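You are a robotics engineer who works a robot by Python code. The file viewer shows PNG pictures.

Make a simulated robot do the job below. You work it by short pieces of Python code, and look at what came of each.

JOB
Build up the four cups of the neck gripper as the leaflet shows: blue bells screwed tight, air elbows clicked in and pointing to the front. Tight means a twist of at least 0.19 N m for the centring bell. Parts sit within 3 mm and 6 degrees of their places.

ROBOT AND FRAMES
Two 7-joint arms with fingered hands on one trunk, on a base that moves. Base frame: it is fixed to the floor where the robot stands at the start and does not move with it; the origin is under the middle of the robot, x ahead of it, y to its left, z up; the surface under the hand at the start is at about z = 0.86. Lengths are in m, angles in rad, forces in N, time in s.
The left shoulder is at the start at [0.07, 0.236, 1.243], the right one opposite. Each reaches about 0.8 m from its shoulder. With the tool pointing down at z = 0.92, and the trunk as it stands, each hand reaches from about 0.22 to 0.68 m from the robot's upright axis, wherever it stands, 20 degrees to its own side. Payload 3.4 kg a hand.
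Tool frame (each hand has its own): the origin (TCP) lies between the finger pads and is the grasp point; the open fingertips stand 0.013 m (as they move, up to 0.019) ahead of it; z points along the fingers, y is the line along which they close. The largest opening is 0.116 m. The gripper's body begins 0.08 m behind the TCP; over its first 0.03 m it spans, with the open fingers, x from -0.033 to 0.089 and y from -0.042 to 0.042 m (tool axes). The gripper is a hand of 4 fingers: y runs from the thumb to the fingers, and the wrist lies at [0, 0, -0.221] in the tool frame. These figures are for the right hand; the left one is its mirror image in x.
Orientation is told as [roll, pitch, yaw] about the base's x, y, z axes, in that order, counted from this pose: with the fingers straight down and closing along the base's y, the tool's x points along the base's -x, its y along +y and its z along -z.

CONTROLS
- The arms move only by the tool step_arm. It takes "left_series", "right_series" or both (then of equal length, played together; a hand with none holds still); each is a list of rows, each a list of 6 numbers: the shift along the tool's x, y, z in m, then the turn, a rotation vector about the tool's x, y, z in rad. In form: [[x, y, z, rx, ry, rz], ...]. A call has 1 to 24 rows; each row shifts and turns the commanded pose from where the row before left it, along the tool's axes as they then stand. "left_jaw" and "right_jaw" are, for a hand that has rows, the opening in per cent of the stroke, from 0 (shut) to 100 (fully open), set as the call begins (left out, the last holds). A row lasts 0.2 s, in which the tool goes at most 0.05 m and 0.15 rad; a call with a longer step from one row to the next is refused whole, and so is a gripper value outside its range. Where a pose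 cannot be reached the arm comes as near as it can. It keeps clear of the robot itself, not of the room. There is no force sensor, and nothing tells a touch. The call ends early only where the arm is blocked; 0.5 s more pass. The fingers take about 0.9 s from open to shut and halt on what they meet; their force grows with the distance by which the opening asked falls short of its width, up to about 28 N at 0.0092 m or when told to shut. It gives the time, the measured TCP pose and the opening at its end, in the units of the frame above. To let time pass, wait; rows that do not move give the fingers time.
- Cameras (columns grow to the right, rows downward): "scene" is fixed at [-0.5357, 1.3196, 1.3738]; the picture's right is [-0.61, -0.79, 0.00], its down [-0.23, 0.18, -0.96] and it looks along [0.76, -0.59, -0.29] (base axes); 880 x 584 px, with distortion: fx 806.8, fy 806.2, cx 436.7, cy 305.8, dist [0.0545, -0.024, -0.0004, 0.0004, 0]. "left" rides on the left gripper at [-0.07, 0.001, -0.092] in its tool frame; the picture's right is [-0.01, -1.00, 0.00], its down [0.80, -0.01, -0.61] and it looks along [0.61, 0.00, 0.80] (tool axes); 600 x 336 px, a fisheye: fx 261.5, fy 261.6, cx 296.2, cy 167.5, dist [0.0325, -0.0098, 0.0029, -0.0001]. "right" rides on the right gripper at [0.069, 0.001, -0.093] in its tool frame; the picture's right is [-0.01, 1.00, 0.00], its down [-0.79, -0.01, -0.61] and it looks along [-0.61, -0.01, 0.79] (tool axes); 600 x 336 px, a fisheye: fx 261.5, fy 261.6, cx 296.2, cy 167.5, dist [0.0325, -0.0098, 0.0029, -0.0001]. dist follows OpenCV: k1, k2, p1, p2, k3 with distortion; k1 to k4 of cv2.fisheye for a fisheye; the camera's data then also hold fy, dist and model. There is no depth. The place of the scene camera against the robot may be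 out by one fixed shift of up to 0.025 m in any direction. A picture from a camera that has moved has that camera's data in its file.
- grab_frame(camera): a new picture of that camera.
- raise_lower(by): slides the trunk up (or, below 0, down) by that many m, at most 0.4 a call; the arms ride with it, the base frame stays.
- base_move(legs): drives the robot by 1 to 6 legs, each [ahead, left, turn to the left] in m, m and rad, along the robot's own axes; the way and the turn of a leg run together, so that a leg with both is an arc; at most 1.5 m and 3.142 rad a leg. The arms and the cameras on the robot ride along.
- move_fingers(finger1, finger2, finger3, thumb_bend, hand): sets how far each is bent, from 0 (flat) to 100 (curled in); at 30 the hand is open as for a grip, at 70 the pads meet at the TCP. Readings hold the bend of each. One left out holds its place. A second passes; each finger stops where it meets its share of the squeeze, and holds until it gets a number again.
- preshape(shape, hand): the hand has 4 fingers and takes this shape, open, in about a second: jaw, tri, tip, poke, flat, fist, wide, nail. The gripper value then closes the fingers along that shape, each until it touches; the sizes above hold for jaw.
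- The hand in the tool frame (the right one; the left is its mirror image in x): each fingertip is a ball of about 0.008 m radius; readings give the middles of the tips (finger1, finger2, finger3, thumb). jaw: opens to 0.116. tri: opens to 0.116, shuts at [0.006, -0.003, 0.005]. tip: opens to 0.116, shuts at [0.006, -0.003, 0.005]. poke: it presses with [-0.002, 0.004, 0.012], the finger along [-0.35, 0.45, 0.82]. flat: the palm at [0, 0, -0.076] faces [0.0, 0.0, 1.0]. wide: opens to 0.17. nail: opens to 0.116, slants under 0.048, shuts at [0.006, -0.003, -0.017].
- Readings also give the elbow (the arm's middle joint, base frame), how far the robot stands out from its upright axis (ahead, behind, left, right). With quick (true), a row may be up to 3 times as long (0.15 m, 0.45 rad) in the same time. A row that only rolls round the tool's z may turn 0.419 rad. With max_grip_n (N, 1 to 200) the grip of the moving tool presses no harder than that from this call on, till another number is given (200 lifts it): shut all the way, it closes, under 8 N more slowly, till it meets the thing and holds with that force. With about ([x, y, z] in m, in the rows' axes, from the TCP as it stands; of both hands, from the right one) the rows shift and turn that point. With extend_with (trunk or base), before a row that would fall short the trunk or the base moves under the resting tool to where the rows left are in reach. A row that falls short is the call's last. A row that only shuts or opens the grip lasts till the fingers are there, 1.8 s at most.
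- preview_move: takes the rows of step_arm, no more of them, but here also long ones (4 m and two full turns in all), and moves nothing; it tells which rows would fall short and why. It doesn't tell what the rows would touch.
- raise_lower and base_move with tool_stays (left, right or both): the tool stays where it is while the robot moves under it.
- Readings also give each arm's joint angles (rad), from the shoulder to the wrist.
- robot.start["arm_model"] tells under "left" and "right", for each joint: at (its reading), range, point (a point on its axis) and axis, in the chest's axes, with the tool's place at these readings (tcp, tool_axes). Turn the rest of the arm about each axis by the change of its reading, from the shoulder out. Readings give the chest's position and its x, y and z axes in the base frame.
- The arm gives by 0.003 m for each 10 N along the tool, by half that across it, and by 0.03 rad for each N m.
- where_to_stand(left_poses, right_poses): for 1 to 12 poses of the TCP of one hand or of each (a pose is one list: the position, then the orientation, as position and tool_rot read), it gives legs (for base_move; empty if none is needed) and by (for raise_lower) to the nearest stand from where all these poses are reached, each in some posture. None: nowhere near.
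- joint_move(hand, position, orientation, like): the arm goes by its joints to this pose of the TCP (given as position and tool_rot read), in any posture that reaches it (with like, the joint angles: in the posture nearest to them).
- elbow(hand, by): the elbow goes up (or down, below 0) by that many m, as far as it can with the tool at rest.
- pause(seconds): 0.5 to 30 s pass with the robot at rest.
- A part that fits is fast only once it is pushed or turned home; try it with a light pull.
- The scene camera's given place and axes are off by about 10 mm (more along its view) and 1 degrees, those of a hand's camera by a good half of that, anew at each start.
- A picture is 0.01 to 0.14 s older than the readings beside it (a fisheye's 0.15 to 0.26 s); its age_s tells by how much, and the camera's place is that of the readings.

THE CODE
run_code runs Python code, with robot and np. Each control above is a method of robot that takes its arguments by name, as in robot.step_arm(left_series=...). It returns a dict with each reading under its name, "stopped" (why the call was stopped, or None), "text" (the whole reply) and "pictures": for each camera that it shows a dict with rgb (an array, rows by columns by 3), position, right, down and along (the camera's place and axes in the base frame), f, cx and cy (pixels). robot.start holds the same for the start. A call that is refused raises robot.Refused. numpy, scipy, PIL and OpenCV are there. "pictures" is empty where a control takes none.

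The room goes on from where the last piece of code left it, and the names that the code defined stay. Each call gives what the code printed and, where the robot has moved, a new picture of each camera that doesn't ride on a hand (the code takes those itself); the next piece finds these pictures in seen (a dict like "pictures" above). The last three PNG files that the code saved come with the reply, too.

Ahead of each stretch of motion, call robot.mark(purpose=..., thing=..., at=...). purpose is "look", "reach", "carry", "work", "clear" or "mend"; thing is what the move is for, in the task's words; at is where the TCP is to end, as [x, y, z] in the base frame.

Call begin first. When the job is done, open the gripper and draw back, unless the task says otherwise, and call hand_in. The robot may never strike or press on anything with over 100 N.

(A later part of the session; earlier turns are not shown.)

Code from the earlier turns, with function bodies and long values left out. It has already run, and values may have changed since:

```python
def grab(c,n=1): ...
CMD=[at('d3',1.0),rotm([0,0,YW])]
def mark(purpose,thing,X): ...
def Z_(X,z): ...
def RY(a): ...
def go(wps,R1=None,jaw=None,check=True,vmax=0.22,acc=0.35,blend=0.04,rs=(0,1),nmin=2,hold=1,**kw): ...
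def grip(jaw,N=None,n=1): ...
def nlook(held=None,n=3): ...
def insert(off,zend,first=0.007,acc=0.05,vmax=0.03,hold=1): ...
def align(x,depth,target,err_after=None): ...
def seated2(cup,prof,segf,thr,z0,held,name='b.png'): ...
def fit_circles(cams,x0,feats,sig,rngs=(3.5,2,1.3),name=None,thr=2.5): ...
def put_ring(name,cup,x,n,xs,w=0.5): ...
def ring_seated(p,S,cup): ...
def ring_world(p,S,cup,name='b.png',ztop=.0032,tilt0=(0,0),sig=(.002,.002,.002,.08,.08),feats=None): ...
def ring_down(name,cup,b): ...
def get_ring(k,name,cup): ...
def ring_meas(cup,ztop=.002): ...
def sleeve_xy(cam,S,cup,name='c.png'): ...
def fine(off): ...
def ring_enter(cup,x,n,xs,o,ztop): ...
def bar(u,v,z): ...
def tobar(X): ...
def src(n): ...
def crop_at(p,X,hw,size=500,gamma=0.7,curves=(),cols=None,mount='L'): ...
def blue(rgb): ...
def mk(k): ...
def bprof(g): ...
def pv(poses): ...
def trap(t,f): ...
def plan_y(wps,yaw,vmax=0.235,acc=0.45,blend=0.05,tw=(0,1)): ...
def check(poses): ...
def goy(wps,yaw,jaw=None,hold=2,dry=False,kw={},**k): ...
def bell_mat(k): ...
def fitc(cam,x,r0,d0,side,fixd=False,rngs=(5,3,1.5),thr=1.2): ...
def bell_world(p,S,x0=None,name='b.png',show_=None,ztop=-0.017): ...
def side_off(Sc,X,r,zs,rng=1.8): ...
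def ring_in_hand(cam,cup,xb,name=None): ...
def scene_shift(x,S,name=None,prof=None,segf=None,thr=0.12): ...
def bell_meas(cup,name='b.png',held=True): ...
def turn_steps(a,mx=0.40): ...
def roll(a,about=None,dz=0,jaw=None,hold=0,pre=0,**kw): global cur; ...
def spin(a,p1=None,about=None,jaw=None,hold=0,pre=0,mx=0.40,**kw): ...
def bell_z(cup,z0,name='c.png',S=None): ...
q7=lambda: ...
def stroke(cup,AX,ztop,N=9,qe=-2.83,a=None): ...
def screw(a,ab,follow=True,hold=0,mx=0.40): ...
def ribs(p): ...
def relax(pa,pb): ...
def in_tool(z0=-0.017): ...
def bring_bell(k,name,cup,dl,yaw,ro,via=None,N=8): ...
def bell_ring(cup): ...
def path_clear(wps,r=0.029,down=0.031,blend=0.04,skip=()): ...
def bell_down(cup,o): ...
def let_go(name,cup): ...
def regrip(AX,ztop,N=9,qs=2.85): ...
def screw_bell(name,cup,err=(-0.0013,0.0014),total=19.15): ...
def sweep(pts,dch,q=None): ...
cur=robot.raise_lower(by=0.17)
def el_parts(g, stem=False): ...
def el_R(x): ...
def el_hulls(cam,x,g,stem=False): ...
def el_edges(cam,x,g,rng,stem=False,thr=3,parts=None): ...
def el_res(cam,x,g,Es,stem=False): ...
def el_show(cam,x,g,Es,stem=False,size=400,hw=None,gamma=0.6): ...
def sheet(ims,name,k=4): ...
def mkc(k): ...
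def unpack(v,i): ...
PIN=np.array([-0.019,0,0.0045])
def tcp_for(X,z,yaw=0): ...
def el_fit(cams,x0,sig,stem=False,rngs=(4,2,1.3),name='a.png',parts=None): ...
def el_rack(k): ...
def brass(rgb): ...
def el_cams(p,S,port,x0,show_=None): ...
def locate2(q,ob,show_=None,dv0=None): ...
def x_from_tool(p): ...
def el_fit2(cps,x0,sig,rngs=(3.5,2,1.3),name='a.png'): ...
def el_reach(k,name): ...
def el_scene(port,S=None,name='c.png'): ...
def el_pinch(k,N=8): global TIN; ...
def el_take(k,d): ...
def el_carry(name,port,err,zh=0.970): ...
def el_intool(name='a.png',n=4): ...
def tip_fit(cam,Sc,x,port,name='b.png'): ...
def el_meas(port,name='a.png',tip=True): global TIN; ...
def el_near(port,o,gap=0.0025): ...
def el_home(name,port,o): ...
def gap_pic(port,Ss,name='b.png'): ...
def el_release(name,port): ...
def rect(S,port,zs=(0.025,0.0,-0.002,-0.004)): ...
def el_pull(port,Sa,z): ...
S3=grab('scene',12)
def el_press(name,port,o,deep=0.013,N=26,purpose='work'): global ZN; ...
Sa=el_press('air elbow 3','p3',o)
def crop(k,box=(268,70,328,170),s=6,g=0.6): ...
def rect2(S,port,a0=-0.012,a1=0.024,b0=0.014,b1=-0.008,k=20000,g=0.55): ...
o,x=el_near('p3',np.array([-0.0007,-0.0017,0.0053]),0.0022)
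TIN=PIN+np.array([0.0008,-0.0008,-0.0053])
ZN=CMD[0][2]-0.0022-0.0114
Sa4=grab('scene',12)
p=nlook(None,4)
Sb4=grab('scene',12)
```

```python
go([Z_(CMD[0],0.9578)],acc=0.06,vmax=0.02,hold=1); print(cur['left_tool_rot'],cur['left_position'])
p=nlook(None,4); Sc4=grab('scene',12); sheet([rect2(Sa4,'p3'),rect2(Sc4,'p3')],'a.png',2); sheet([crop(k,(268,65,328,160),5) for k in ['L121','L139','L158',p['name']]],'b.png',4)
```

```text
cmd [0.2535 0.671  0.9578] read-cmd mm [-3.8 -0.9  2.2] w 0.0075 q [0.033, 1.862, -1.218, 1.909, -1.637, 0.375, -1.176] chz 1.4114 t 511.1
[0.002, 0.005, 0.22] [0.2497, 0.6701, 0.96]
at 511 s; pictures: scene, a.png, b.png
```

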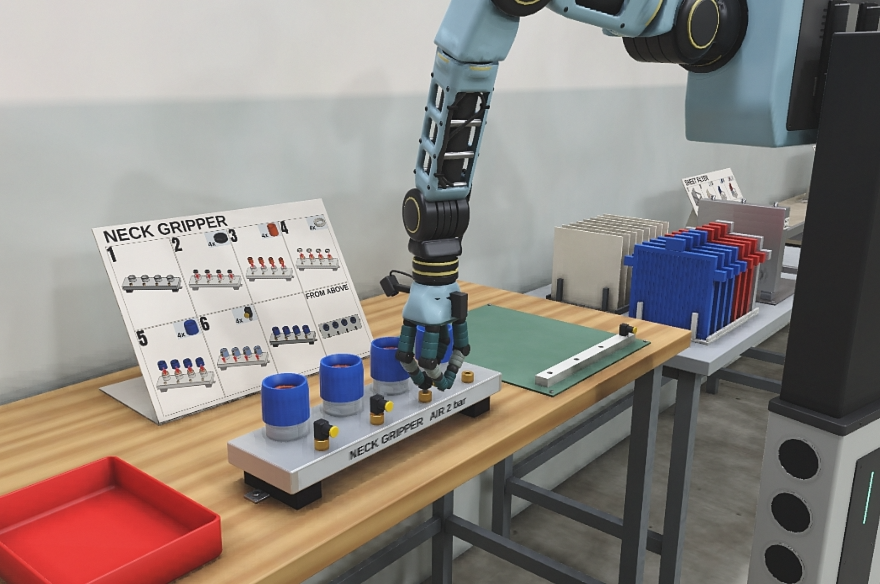

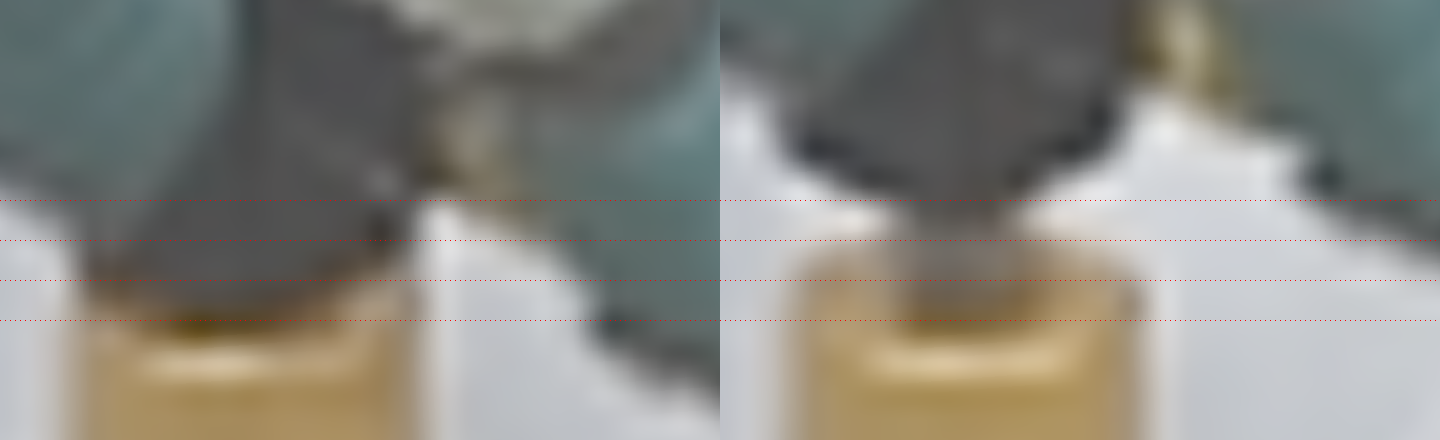

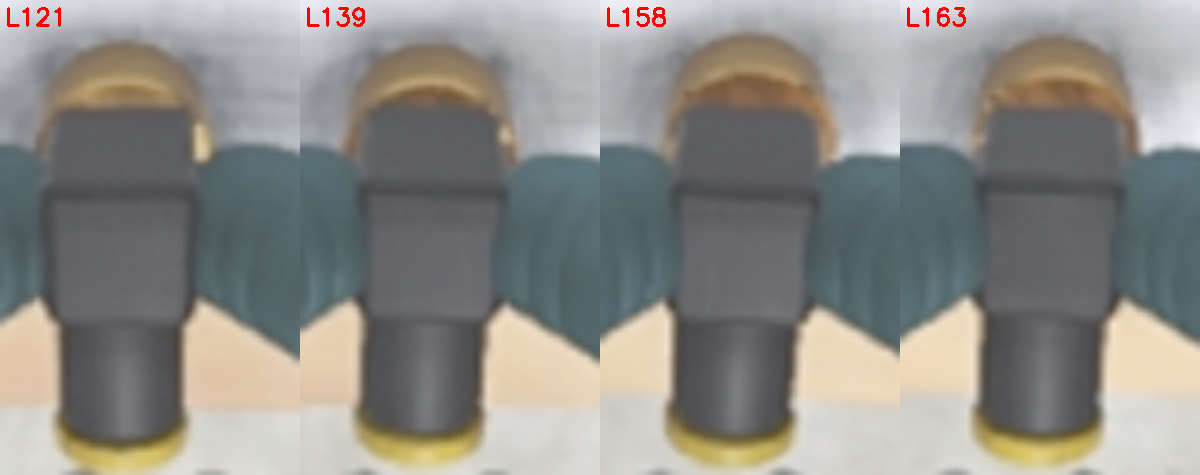

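```python
T=CMD[0]+RY(0)@TIN-RY(2.5)@TIN+np.array([-0.0002,-0.0012,0.0095])
mark('mend','air elbow 3',T)
goy([Z_(CMD[0],CMD[0][2]+0.007),T],2.5,acc=0.08,vmax=0.03,blend=0.002,hold=2,tw=(0.3,1))
o,x=el_meas('p3'); print(o*1e3)
```

```text
rows 6
cmd [0.2534 0.669  0.9673] read-cmd mm [-3.9 -1.6  0.5] w 0.0075 q [0.04, 1.897, -1.223, 1.943, -1.613, 0.367, -1.147] chz 1.413 t 512.4
L164 tool-cmd [-3.8 -1.2  1.2] (77, 0.12) top-pinch [ 0.4 -1.  -5.1] rot [-1.   0.1  0.3] ([95], 0.17) body tip-port [ 1.2 -1.1  2.7] top z 0.9690
   stem tip-port [ 0.59 -1.19  2.4 ] 13 18
[ 0.5878 -1.1895  2.4001]
at 512 s; pictures: scene, c.png, a.png, b.png
```

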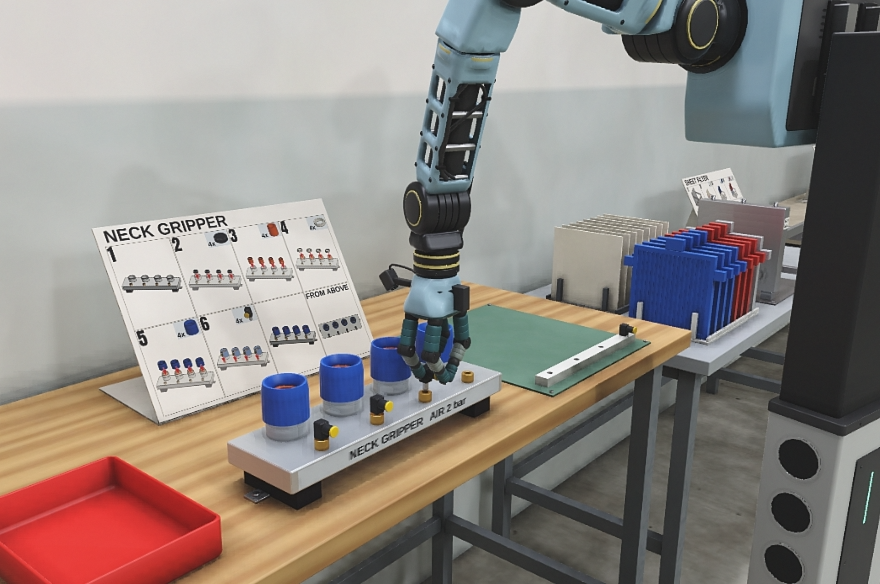

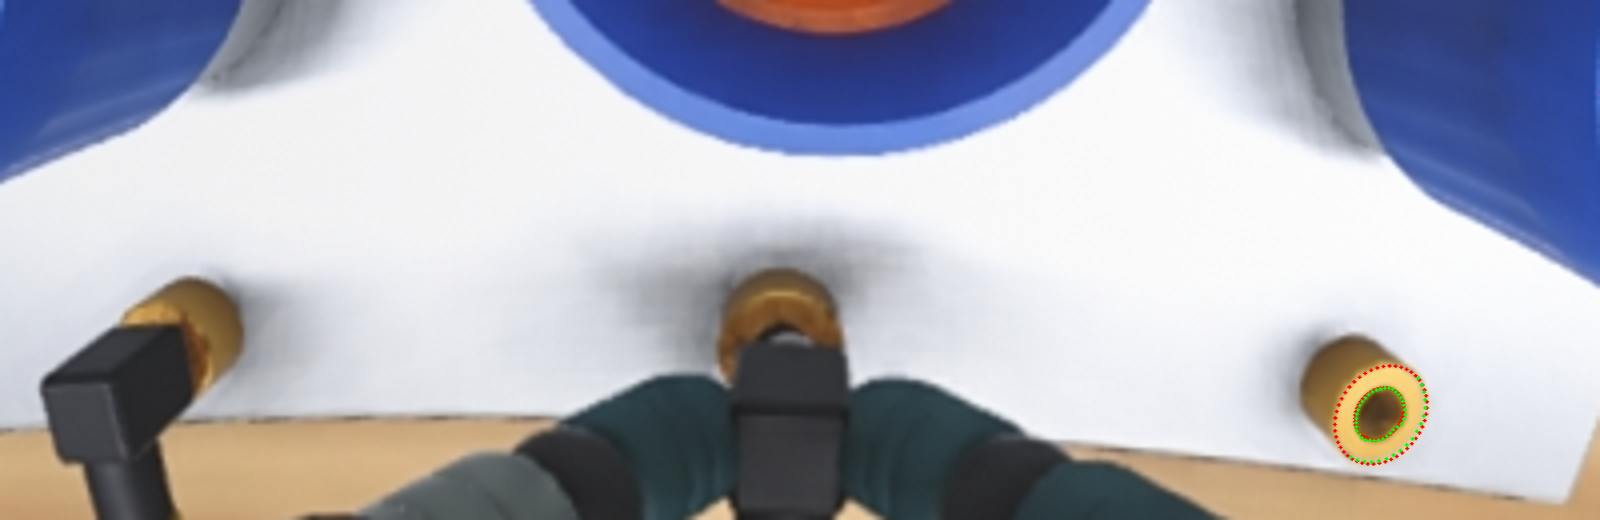

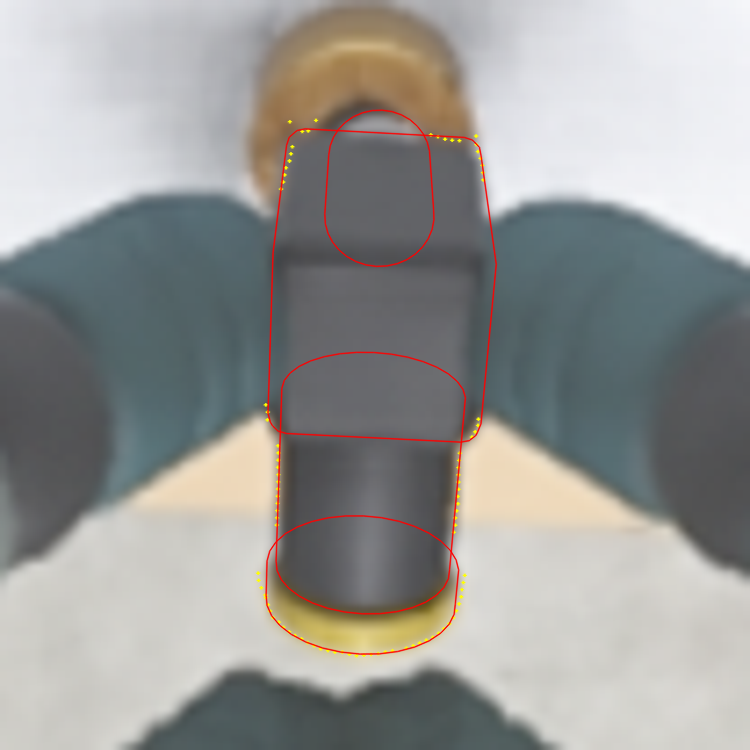

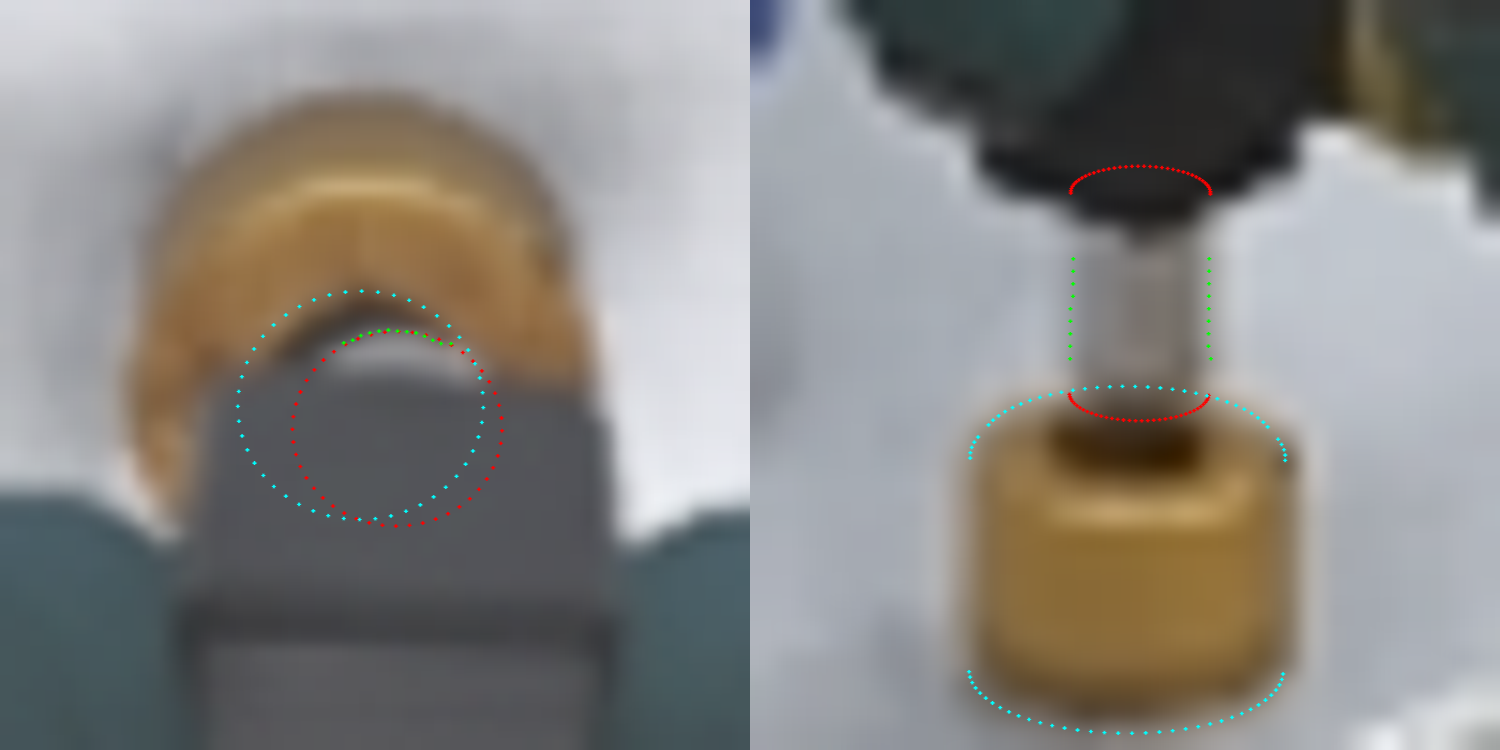

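```python
def el_home(name,port,o,deep=0.0075,ref=None):
    global ZN
    z0=CMD[0][2]; ZN=z0-o[2]-0.0114
    mark('work',name,np.r_[CMD[0][:2]-o[:2],ZN])
    insert(o,ZN+0.006,first=0.0008,vmax=0.014,hold=0)
    lag=cur['left_position'][2]-CMD[0][2]; assert lag<0.0036,lag
    go([Z_(CMD[0],ZN-deep)],acc=0.05,vmax=0.018,hold=2,jaw=0,max_grip_n=22); print(cur['left_fingertips'],cur['left_tool_rot'],cur['left_position'])
    p=nlook(None,4); S=grab('scene',12); sheet([rect2(*(ref or (Sa4,'p3'))),rect2(S,port)],'a.png',2); sheet([crop(k,(268,65,328,160),5) for k in ['L118','L138','L161',p['name']]],'b.png',4); return S
def el_try(port,S0,z):
    go([Z_(CMD[0],z)],acc=0.06,vmax=0.018,hold=1); print(cur['left_tool_rot'],cur['left_position'])
    p=nlook(None,4); S=grab('scene',12); sheet([rect2(S0,port),rect2(S,port)],'a.png',2); sheet([crop(k,(268,65,328,160),5) for k in ['L121','L162','L163',p['name']]],'b.png',4); return S
Sa5=el_home('air elbow 3','p3',np.array([0.0004,-0.0012,0.0025])); print(ZN)
```

```text
cmd [0.253  0.6702 0.9594] read-cmd mm [-4.  -1.6  1.5] w 0.0075 q [0.033, 1.871, -1.223, 1.92, -1.628, 0.363, -1.14] chz 1.413 t 513.7
cmd [0.253  0.6702 0.9459] read-cmd mm [-2.8 -1.6  6.9] w 0.0076 q [0.026, 1.836, -1.22, 1.894, -1.679, 0.36, -1.1] chz 1.412 t 515.6
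[[-0.0199, 0.0112, 0.0039], [0.0182, 0.0061, 0.0033], [0.0199, -0.0037, 0.0042], [-0.019, -0.0126, 0.0031]] [0.003, -0.007, 0.262] [0.2502, 0.6686, 0.9528]
0.9534
at 516 s; pictures: scene, a.png, b.png
```

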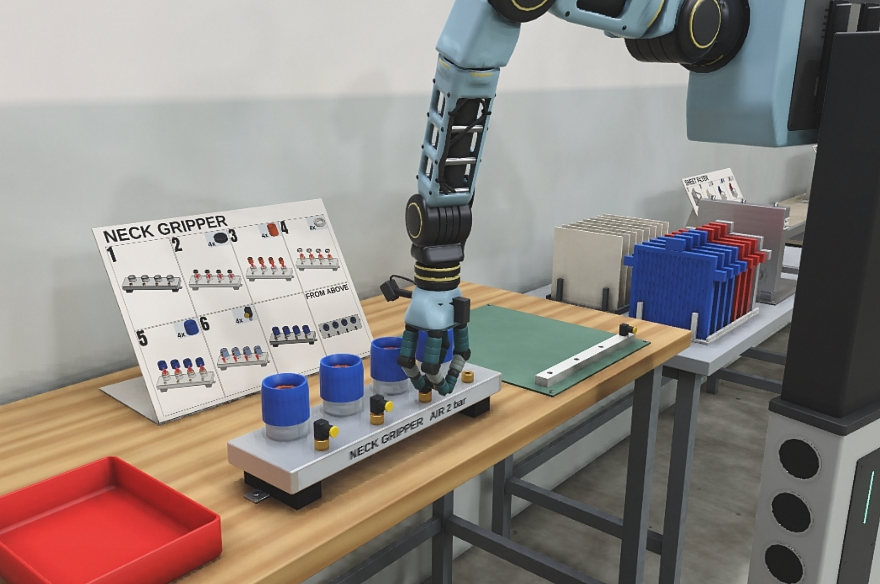

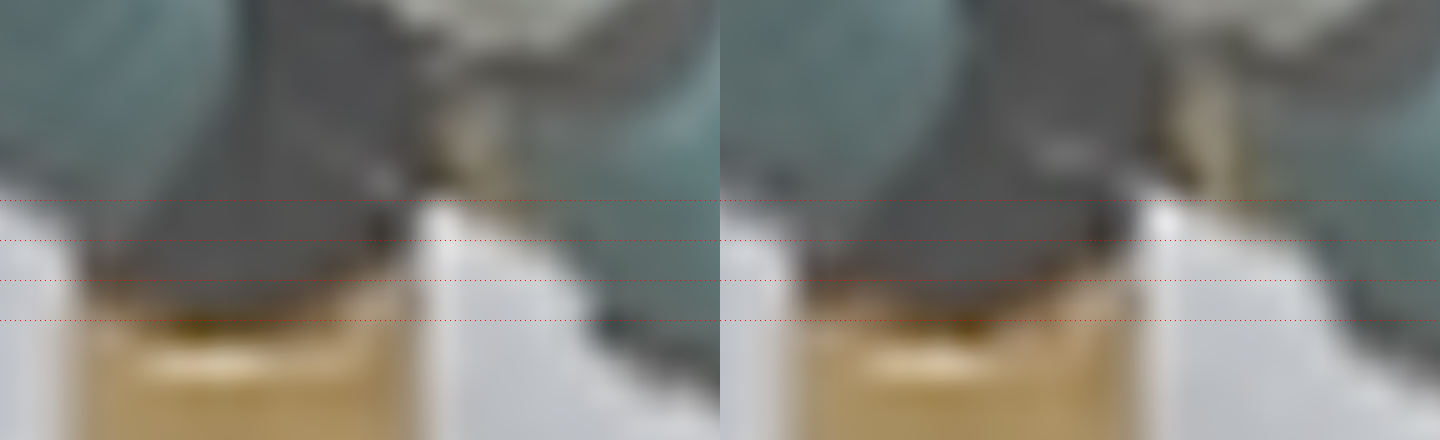

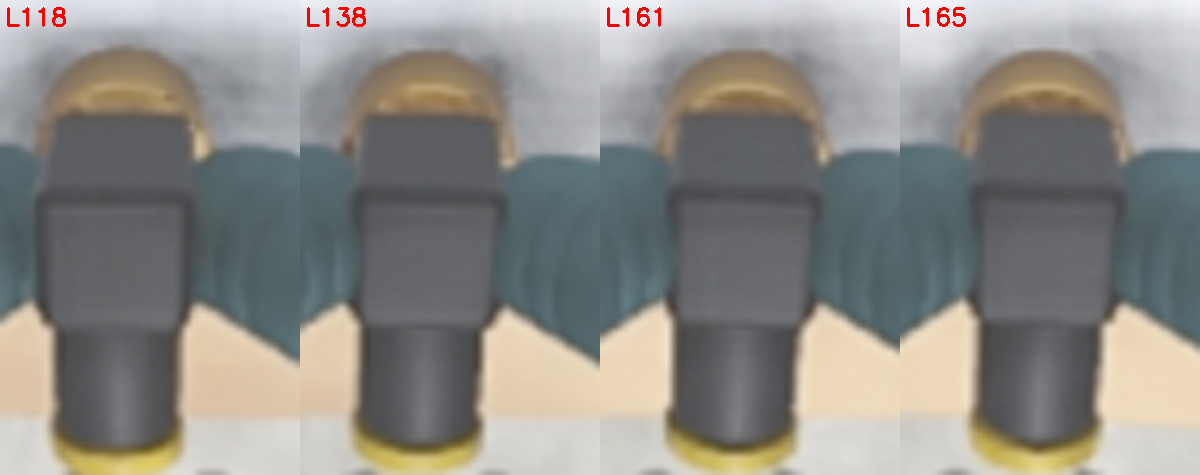

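```python
Sb5=el_try('p3',Sa5,0.9549)
```

```text
cmd [0.253  0.6702 0.9549] read-cmd mm [-4.1 -2.   0.5] w 0.0075 q [0.028, 1.847, -1.216, 1.902, -1.656, 0.374, -1.119] chz 1.4118 t 516.7
[-0.002, 0.006, 0.26] [0.2489, 0.6682, 0.9554]
at 517 s; pictures: scene, a.png, b.png
```

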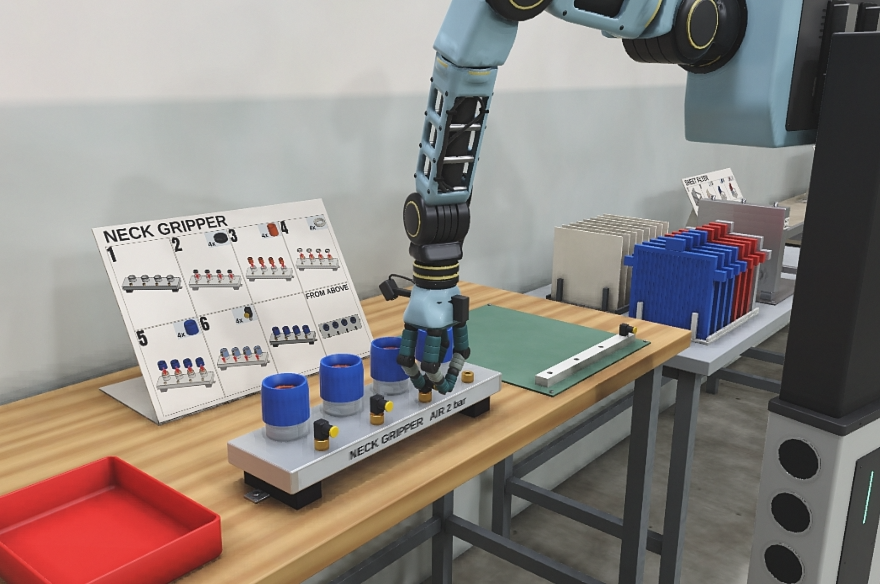

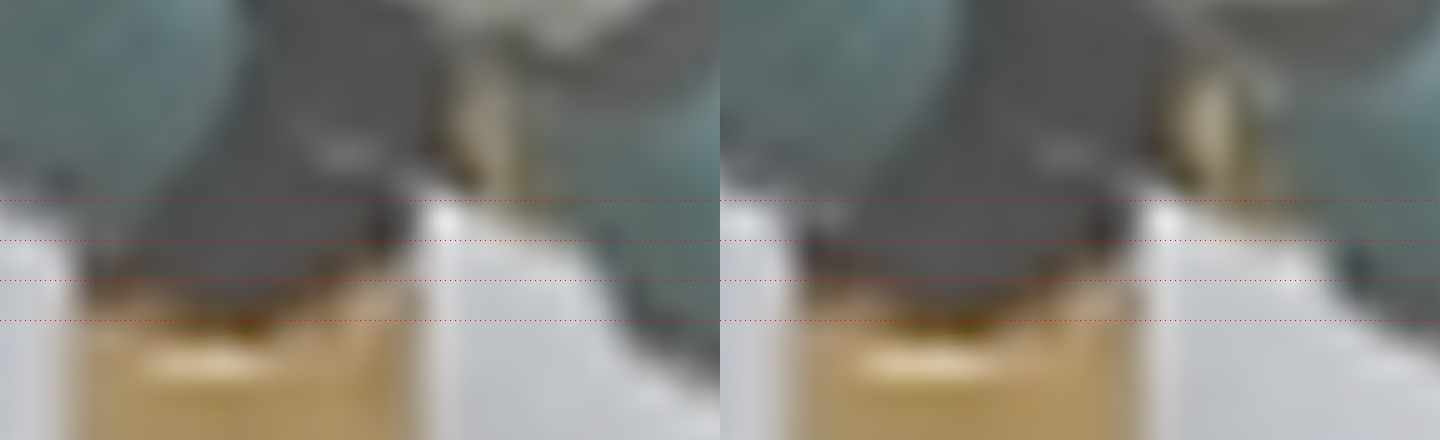

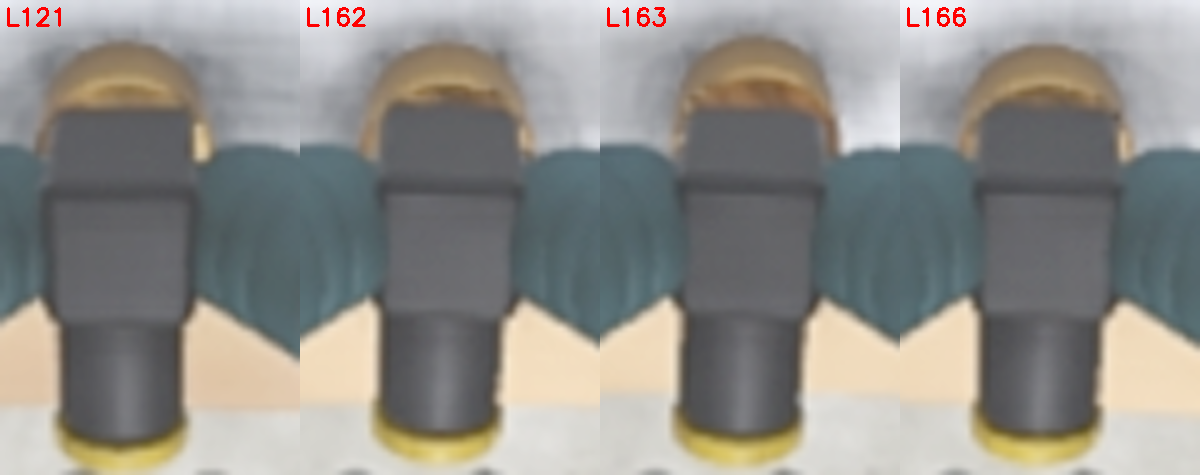

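```python
el_release('air elbow 3','p3'); print(cur['left_position'],cur['left_tool_rot'])
p=nlook(None,4); Sc5=grab('scene',12); sheet([rect2(Sb5,'p3'),rect2(Sc5,'p3'),rect2(S3,'p3'),rect2(Sc5,'p2')],'a.png',2); sheet([crop(k,(268,60,328,155),5) for k in ['L122','L135','L153',p['name']]],'b.png',4)
```

```text
cmd [0.253  0.6702 0.9549] read-cmd mm [-4.6 -0.6  2.4] w 0.0307 q [0.03, 1.855, -1.218, 1.908, -1.653, 0.37, -1.119] chz 1.412 t 517.7
  tips [[-0.0184, 0.0218, 0.0051], [0.0182, 0.0208, 0.0035], [0.0186, -0.0219, 0.0052], [-0.0194, -0.0239, 0.0038]] [60.0, 61.0, 61.0, 58.0]
[0.2484, 0.6696, 0.9573] [-0.002, 0.004, 0.262]
at 518 s; pictures: scene, a.png, b.png
```

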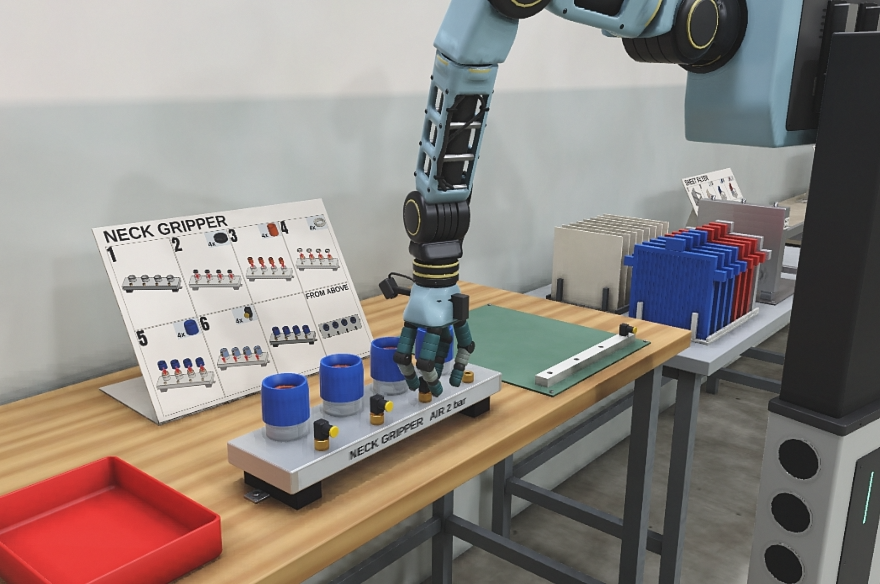

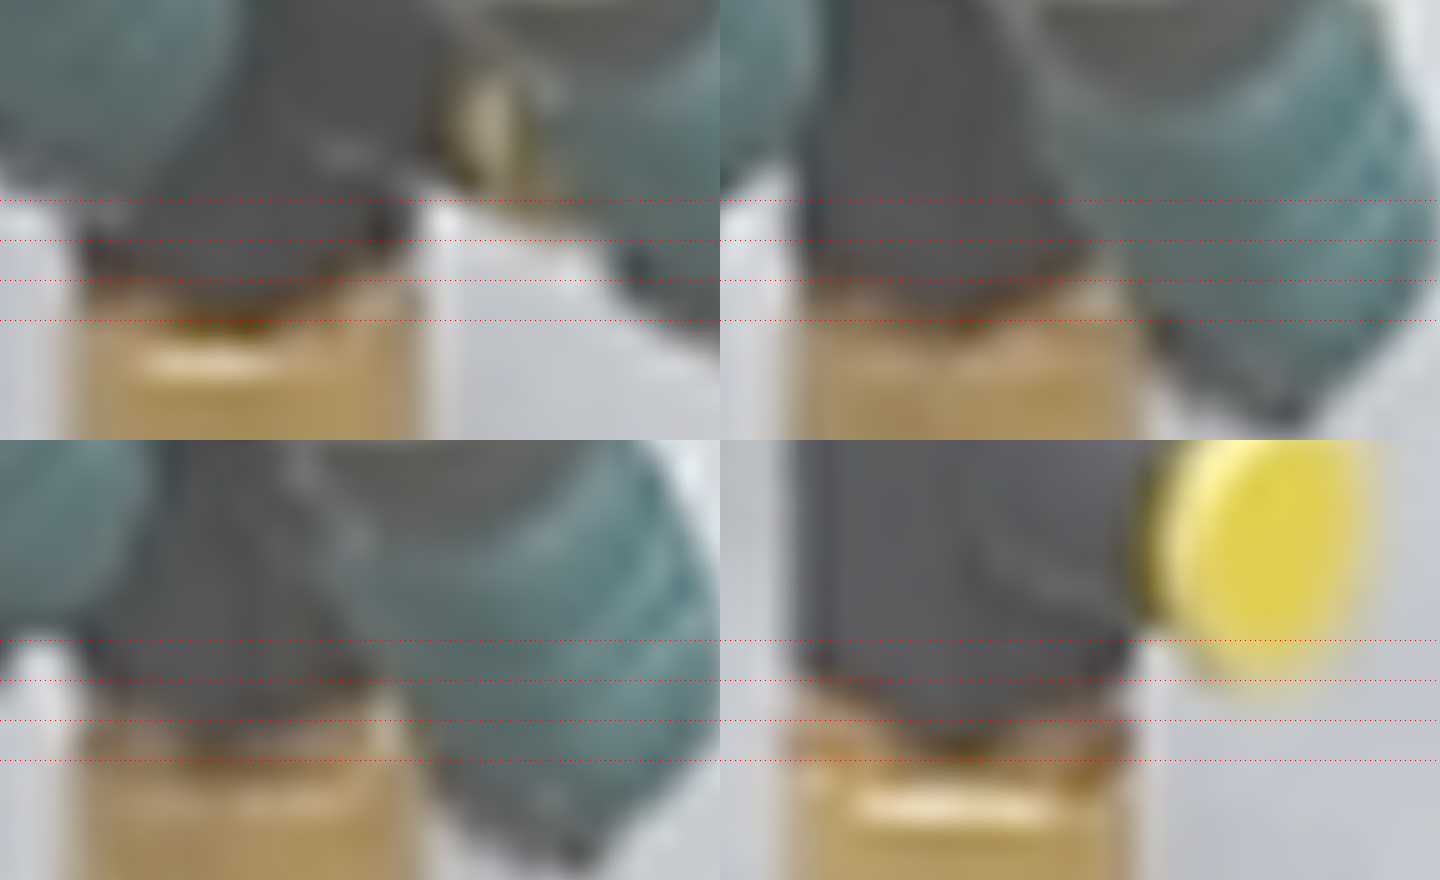

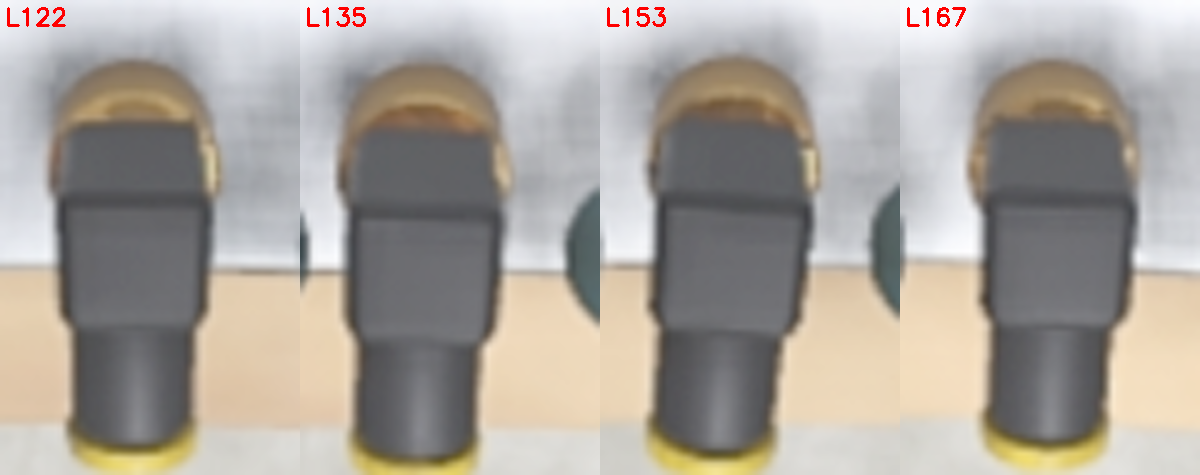

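```python
T=np.array([0.2331,0.7606,0.9550])
mark('mend','air elbow 2',T)
goy([Z_(CMD[0],0.984),Z_(T,0.984),T],0,acc=0.22,blend=0.012,hold=2)
p=nlook(None,6); S2=grab('scene',12); sheet([rect2(Sc5,'p2'),rect2(S2,'p2')],'a.png',2); sheet([crop(k,(258,60,338,165),4) for k in ['L122','L135','L167',p['name']]],'b.png',4)
el_scene('p3',S2); el_scene('p1',S2)
```

```text
rows 11
cmd [0.2331 0.7606 0.955 ] read-cmd mm [-2.5 -0.4  0.2] w 0.0293 q [0.258, 1.806, -1.463, 1.581, -1.025, 0.429, -1.92] chz 1.412 t 520.4
   scene p3 top-port [-0.  -0.  21.5] rot [-0.2  0.8 -1.1] ([53], 0.18)
   scene p1 top-port [ 0.1  0.2 21.7] rot [ 0.3  0.5 -0.9] ([82], 0.09)
at 520 s; pictures: scene, a.png, b.png, c.png
```

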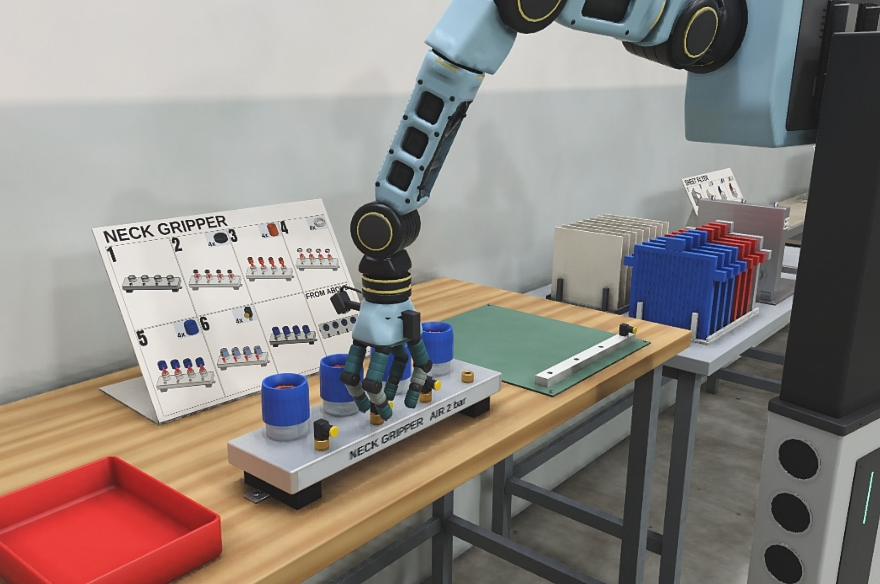

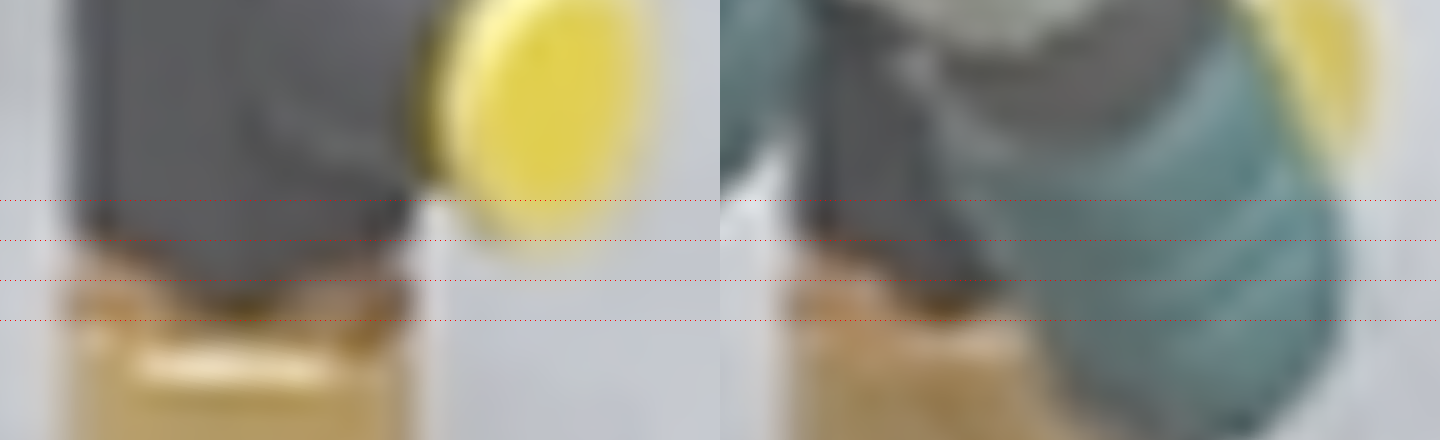

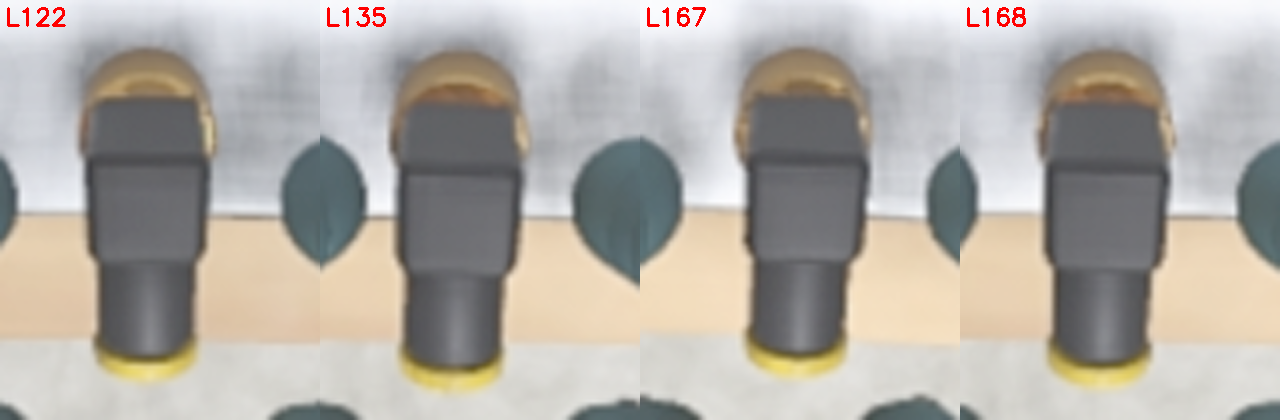

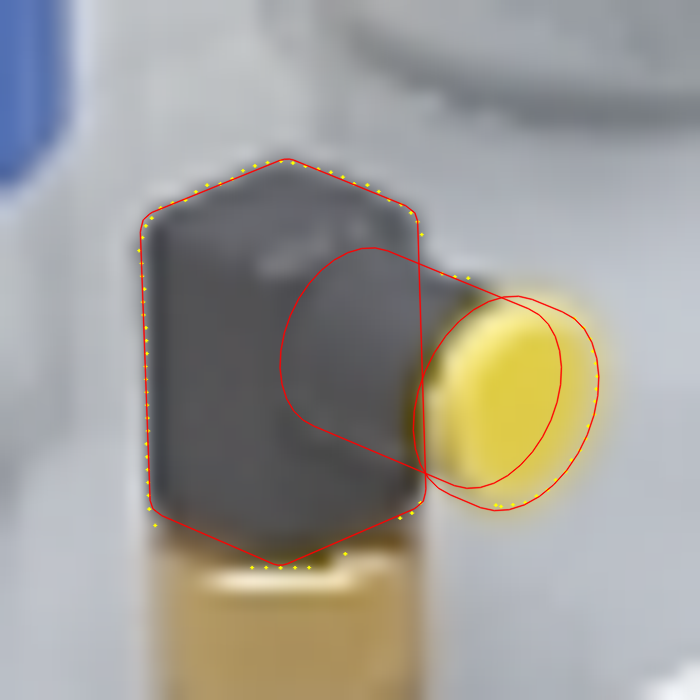

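```python
grip(0,9)
p0=nlook(None,4); Sa2=grab('scene',12); z0=cur['left_position'][2]; print(cur['left_position'],cur['left_tool_rot'])
mark('work','air elbow 2',Z_(CMD[0],0.952))
go([Z_(CMD[0],0.9450)],acc=0.05,vmax=0.018,hold=2,jaw=0,max_grip_n=22); print(cur['left_fingertips'],cur['left_tool_rot'],cur['left_position'])
p=nlook(None,4); Sb2=grab('scene',12); sheet([rect2(Sc5,'p2'),rect2(Sa2,'p2'),rect2(Sb2,'p2'),rect2(Sa5,'p3')],'a.png',2); sheet([crop(k,(268,65,328,160),5) for k in ['L138','L165',p0['name'],p['name']]],'b.png',4)
```

```text
cmd [0.2331 0.7606 0.955 ] read-cmd mm [-2.5 -0.2  0.1] w 0.0078 q [0.258, 1.806, -1.463, 1.581, -1.025, 0.429, -1.92] chz 1.412 t 521.8
  tips [[-0.019, 0.0146, 0.0047], [0.0189, 0.0085, 0.0052], [0.0189, -0.006, 0.0053], [-0.0186, -0.0146, 0.005]] [66.0, 70.0, 71.0, 65.0]
[0.2306, 0.7604, 0.9551] [-0.001, 0.001, 0.214]
cmd [0.2331 0.7606 0.945 ] read-cmd mm [-3.7  0.9  6.6] w 0.0094 q [0.258, 1.791, -1.471, 1.566, -1.012, 0.412, -1.932] chz 1.4118 t 523.4
[[-0.0188, 0.0119, 0.0041], [0.0187, 0.0056, 0.0033], [0.0188, -0.0047, 0.0024], [-0.0182, -0.0119, 0.003]] [0.004, -0.008, 0.218] [0.2294, 0.7615, 0.9516]
at 523 s; pictures: scene, a.png, b.png
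```

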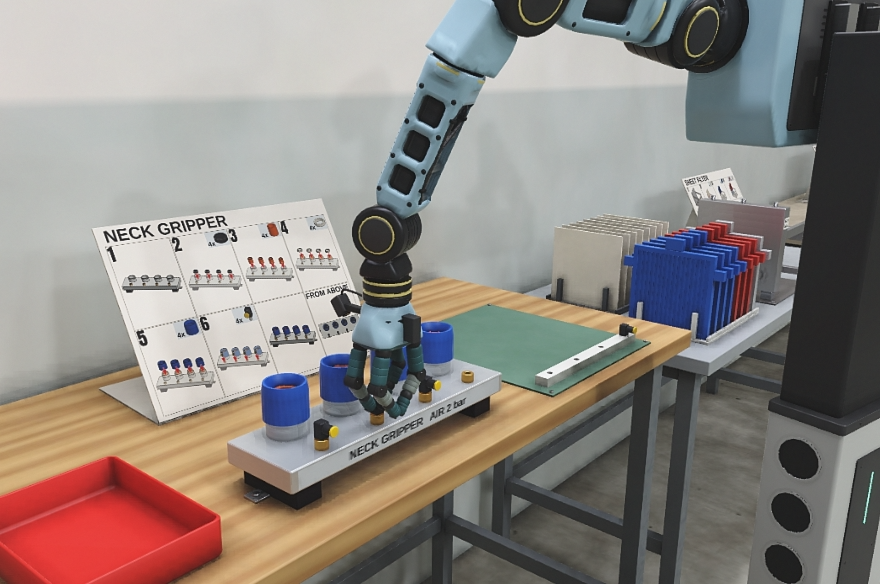

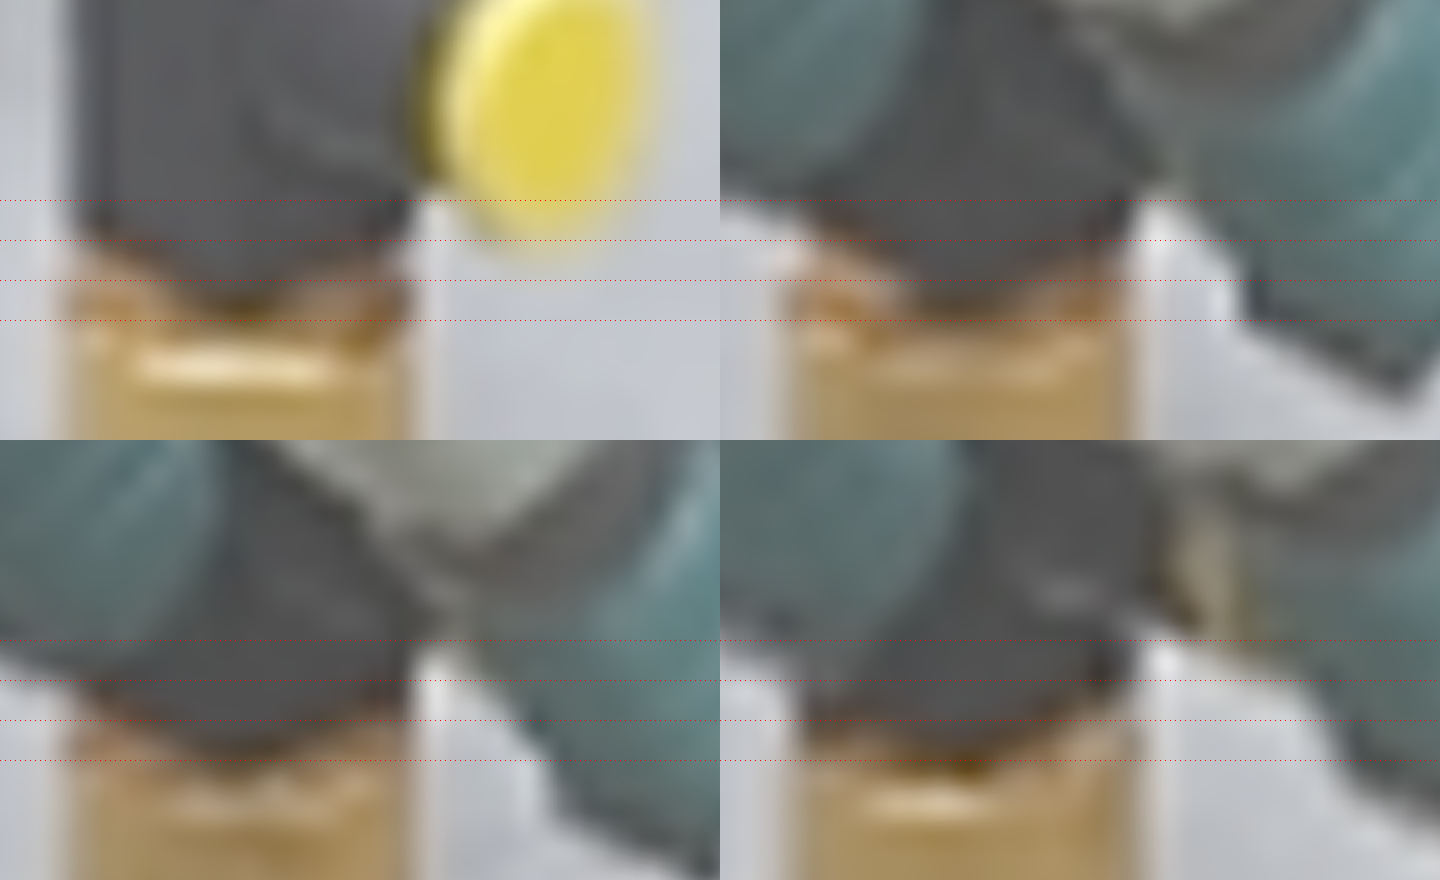

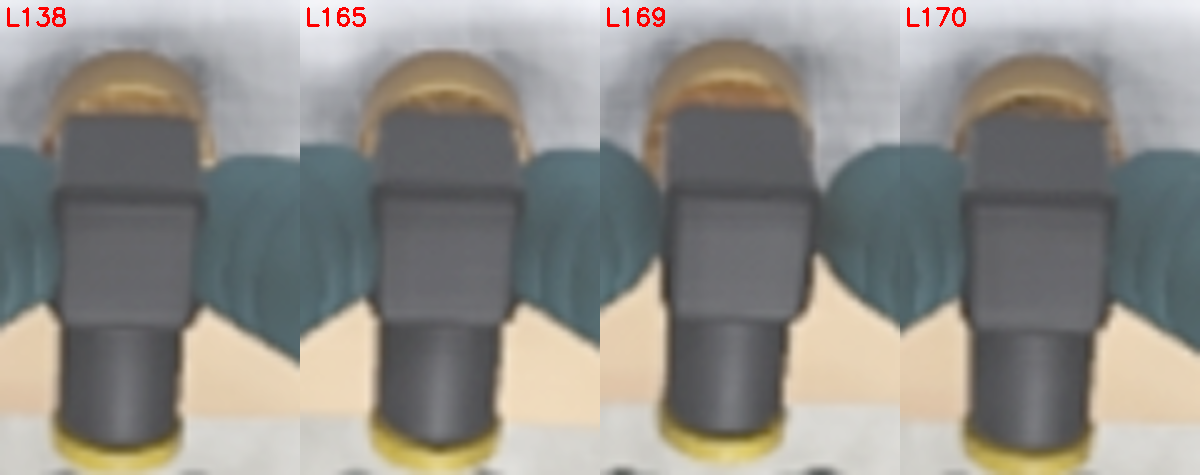

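```python
Sc2=el_try('p2',Sb2,0.9550)
```

```text
cmd [0.2331 0.7606 0.955 ] read-cmd mm [-3.8  1.2 -1.2] w 0.0093 q [0.253, 1.805, -1.459, 1.581, -1.03, 0.426, -1.913] chz 1.412 t 524.7
[0.0, 0.004, 0.214] [0.2293, 0.7618, 0.9538]
at 525 s; pictures: scene, a.png, b.png
```

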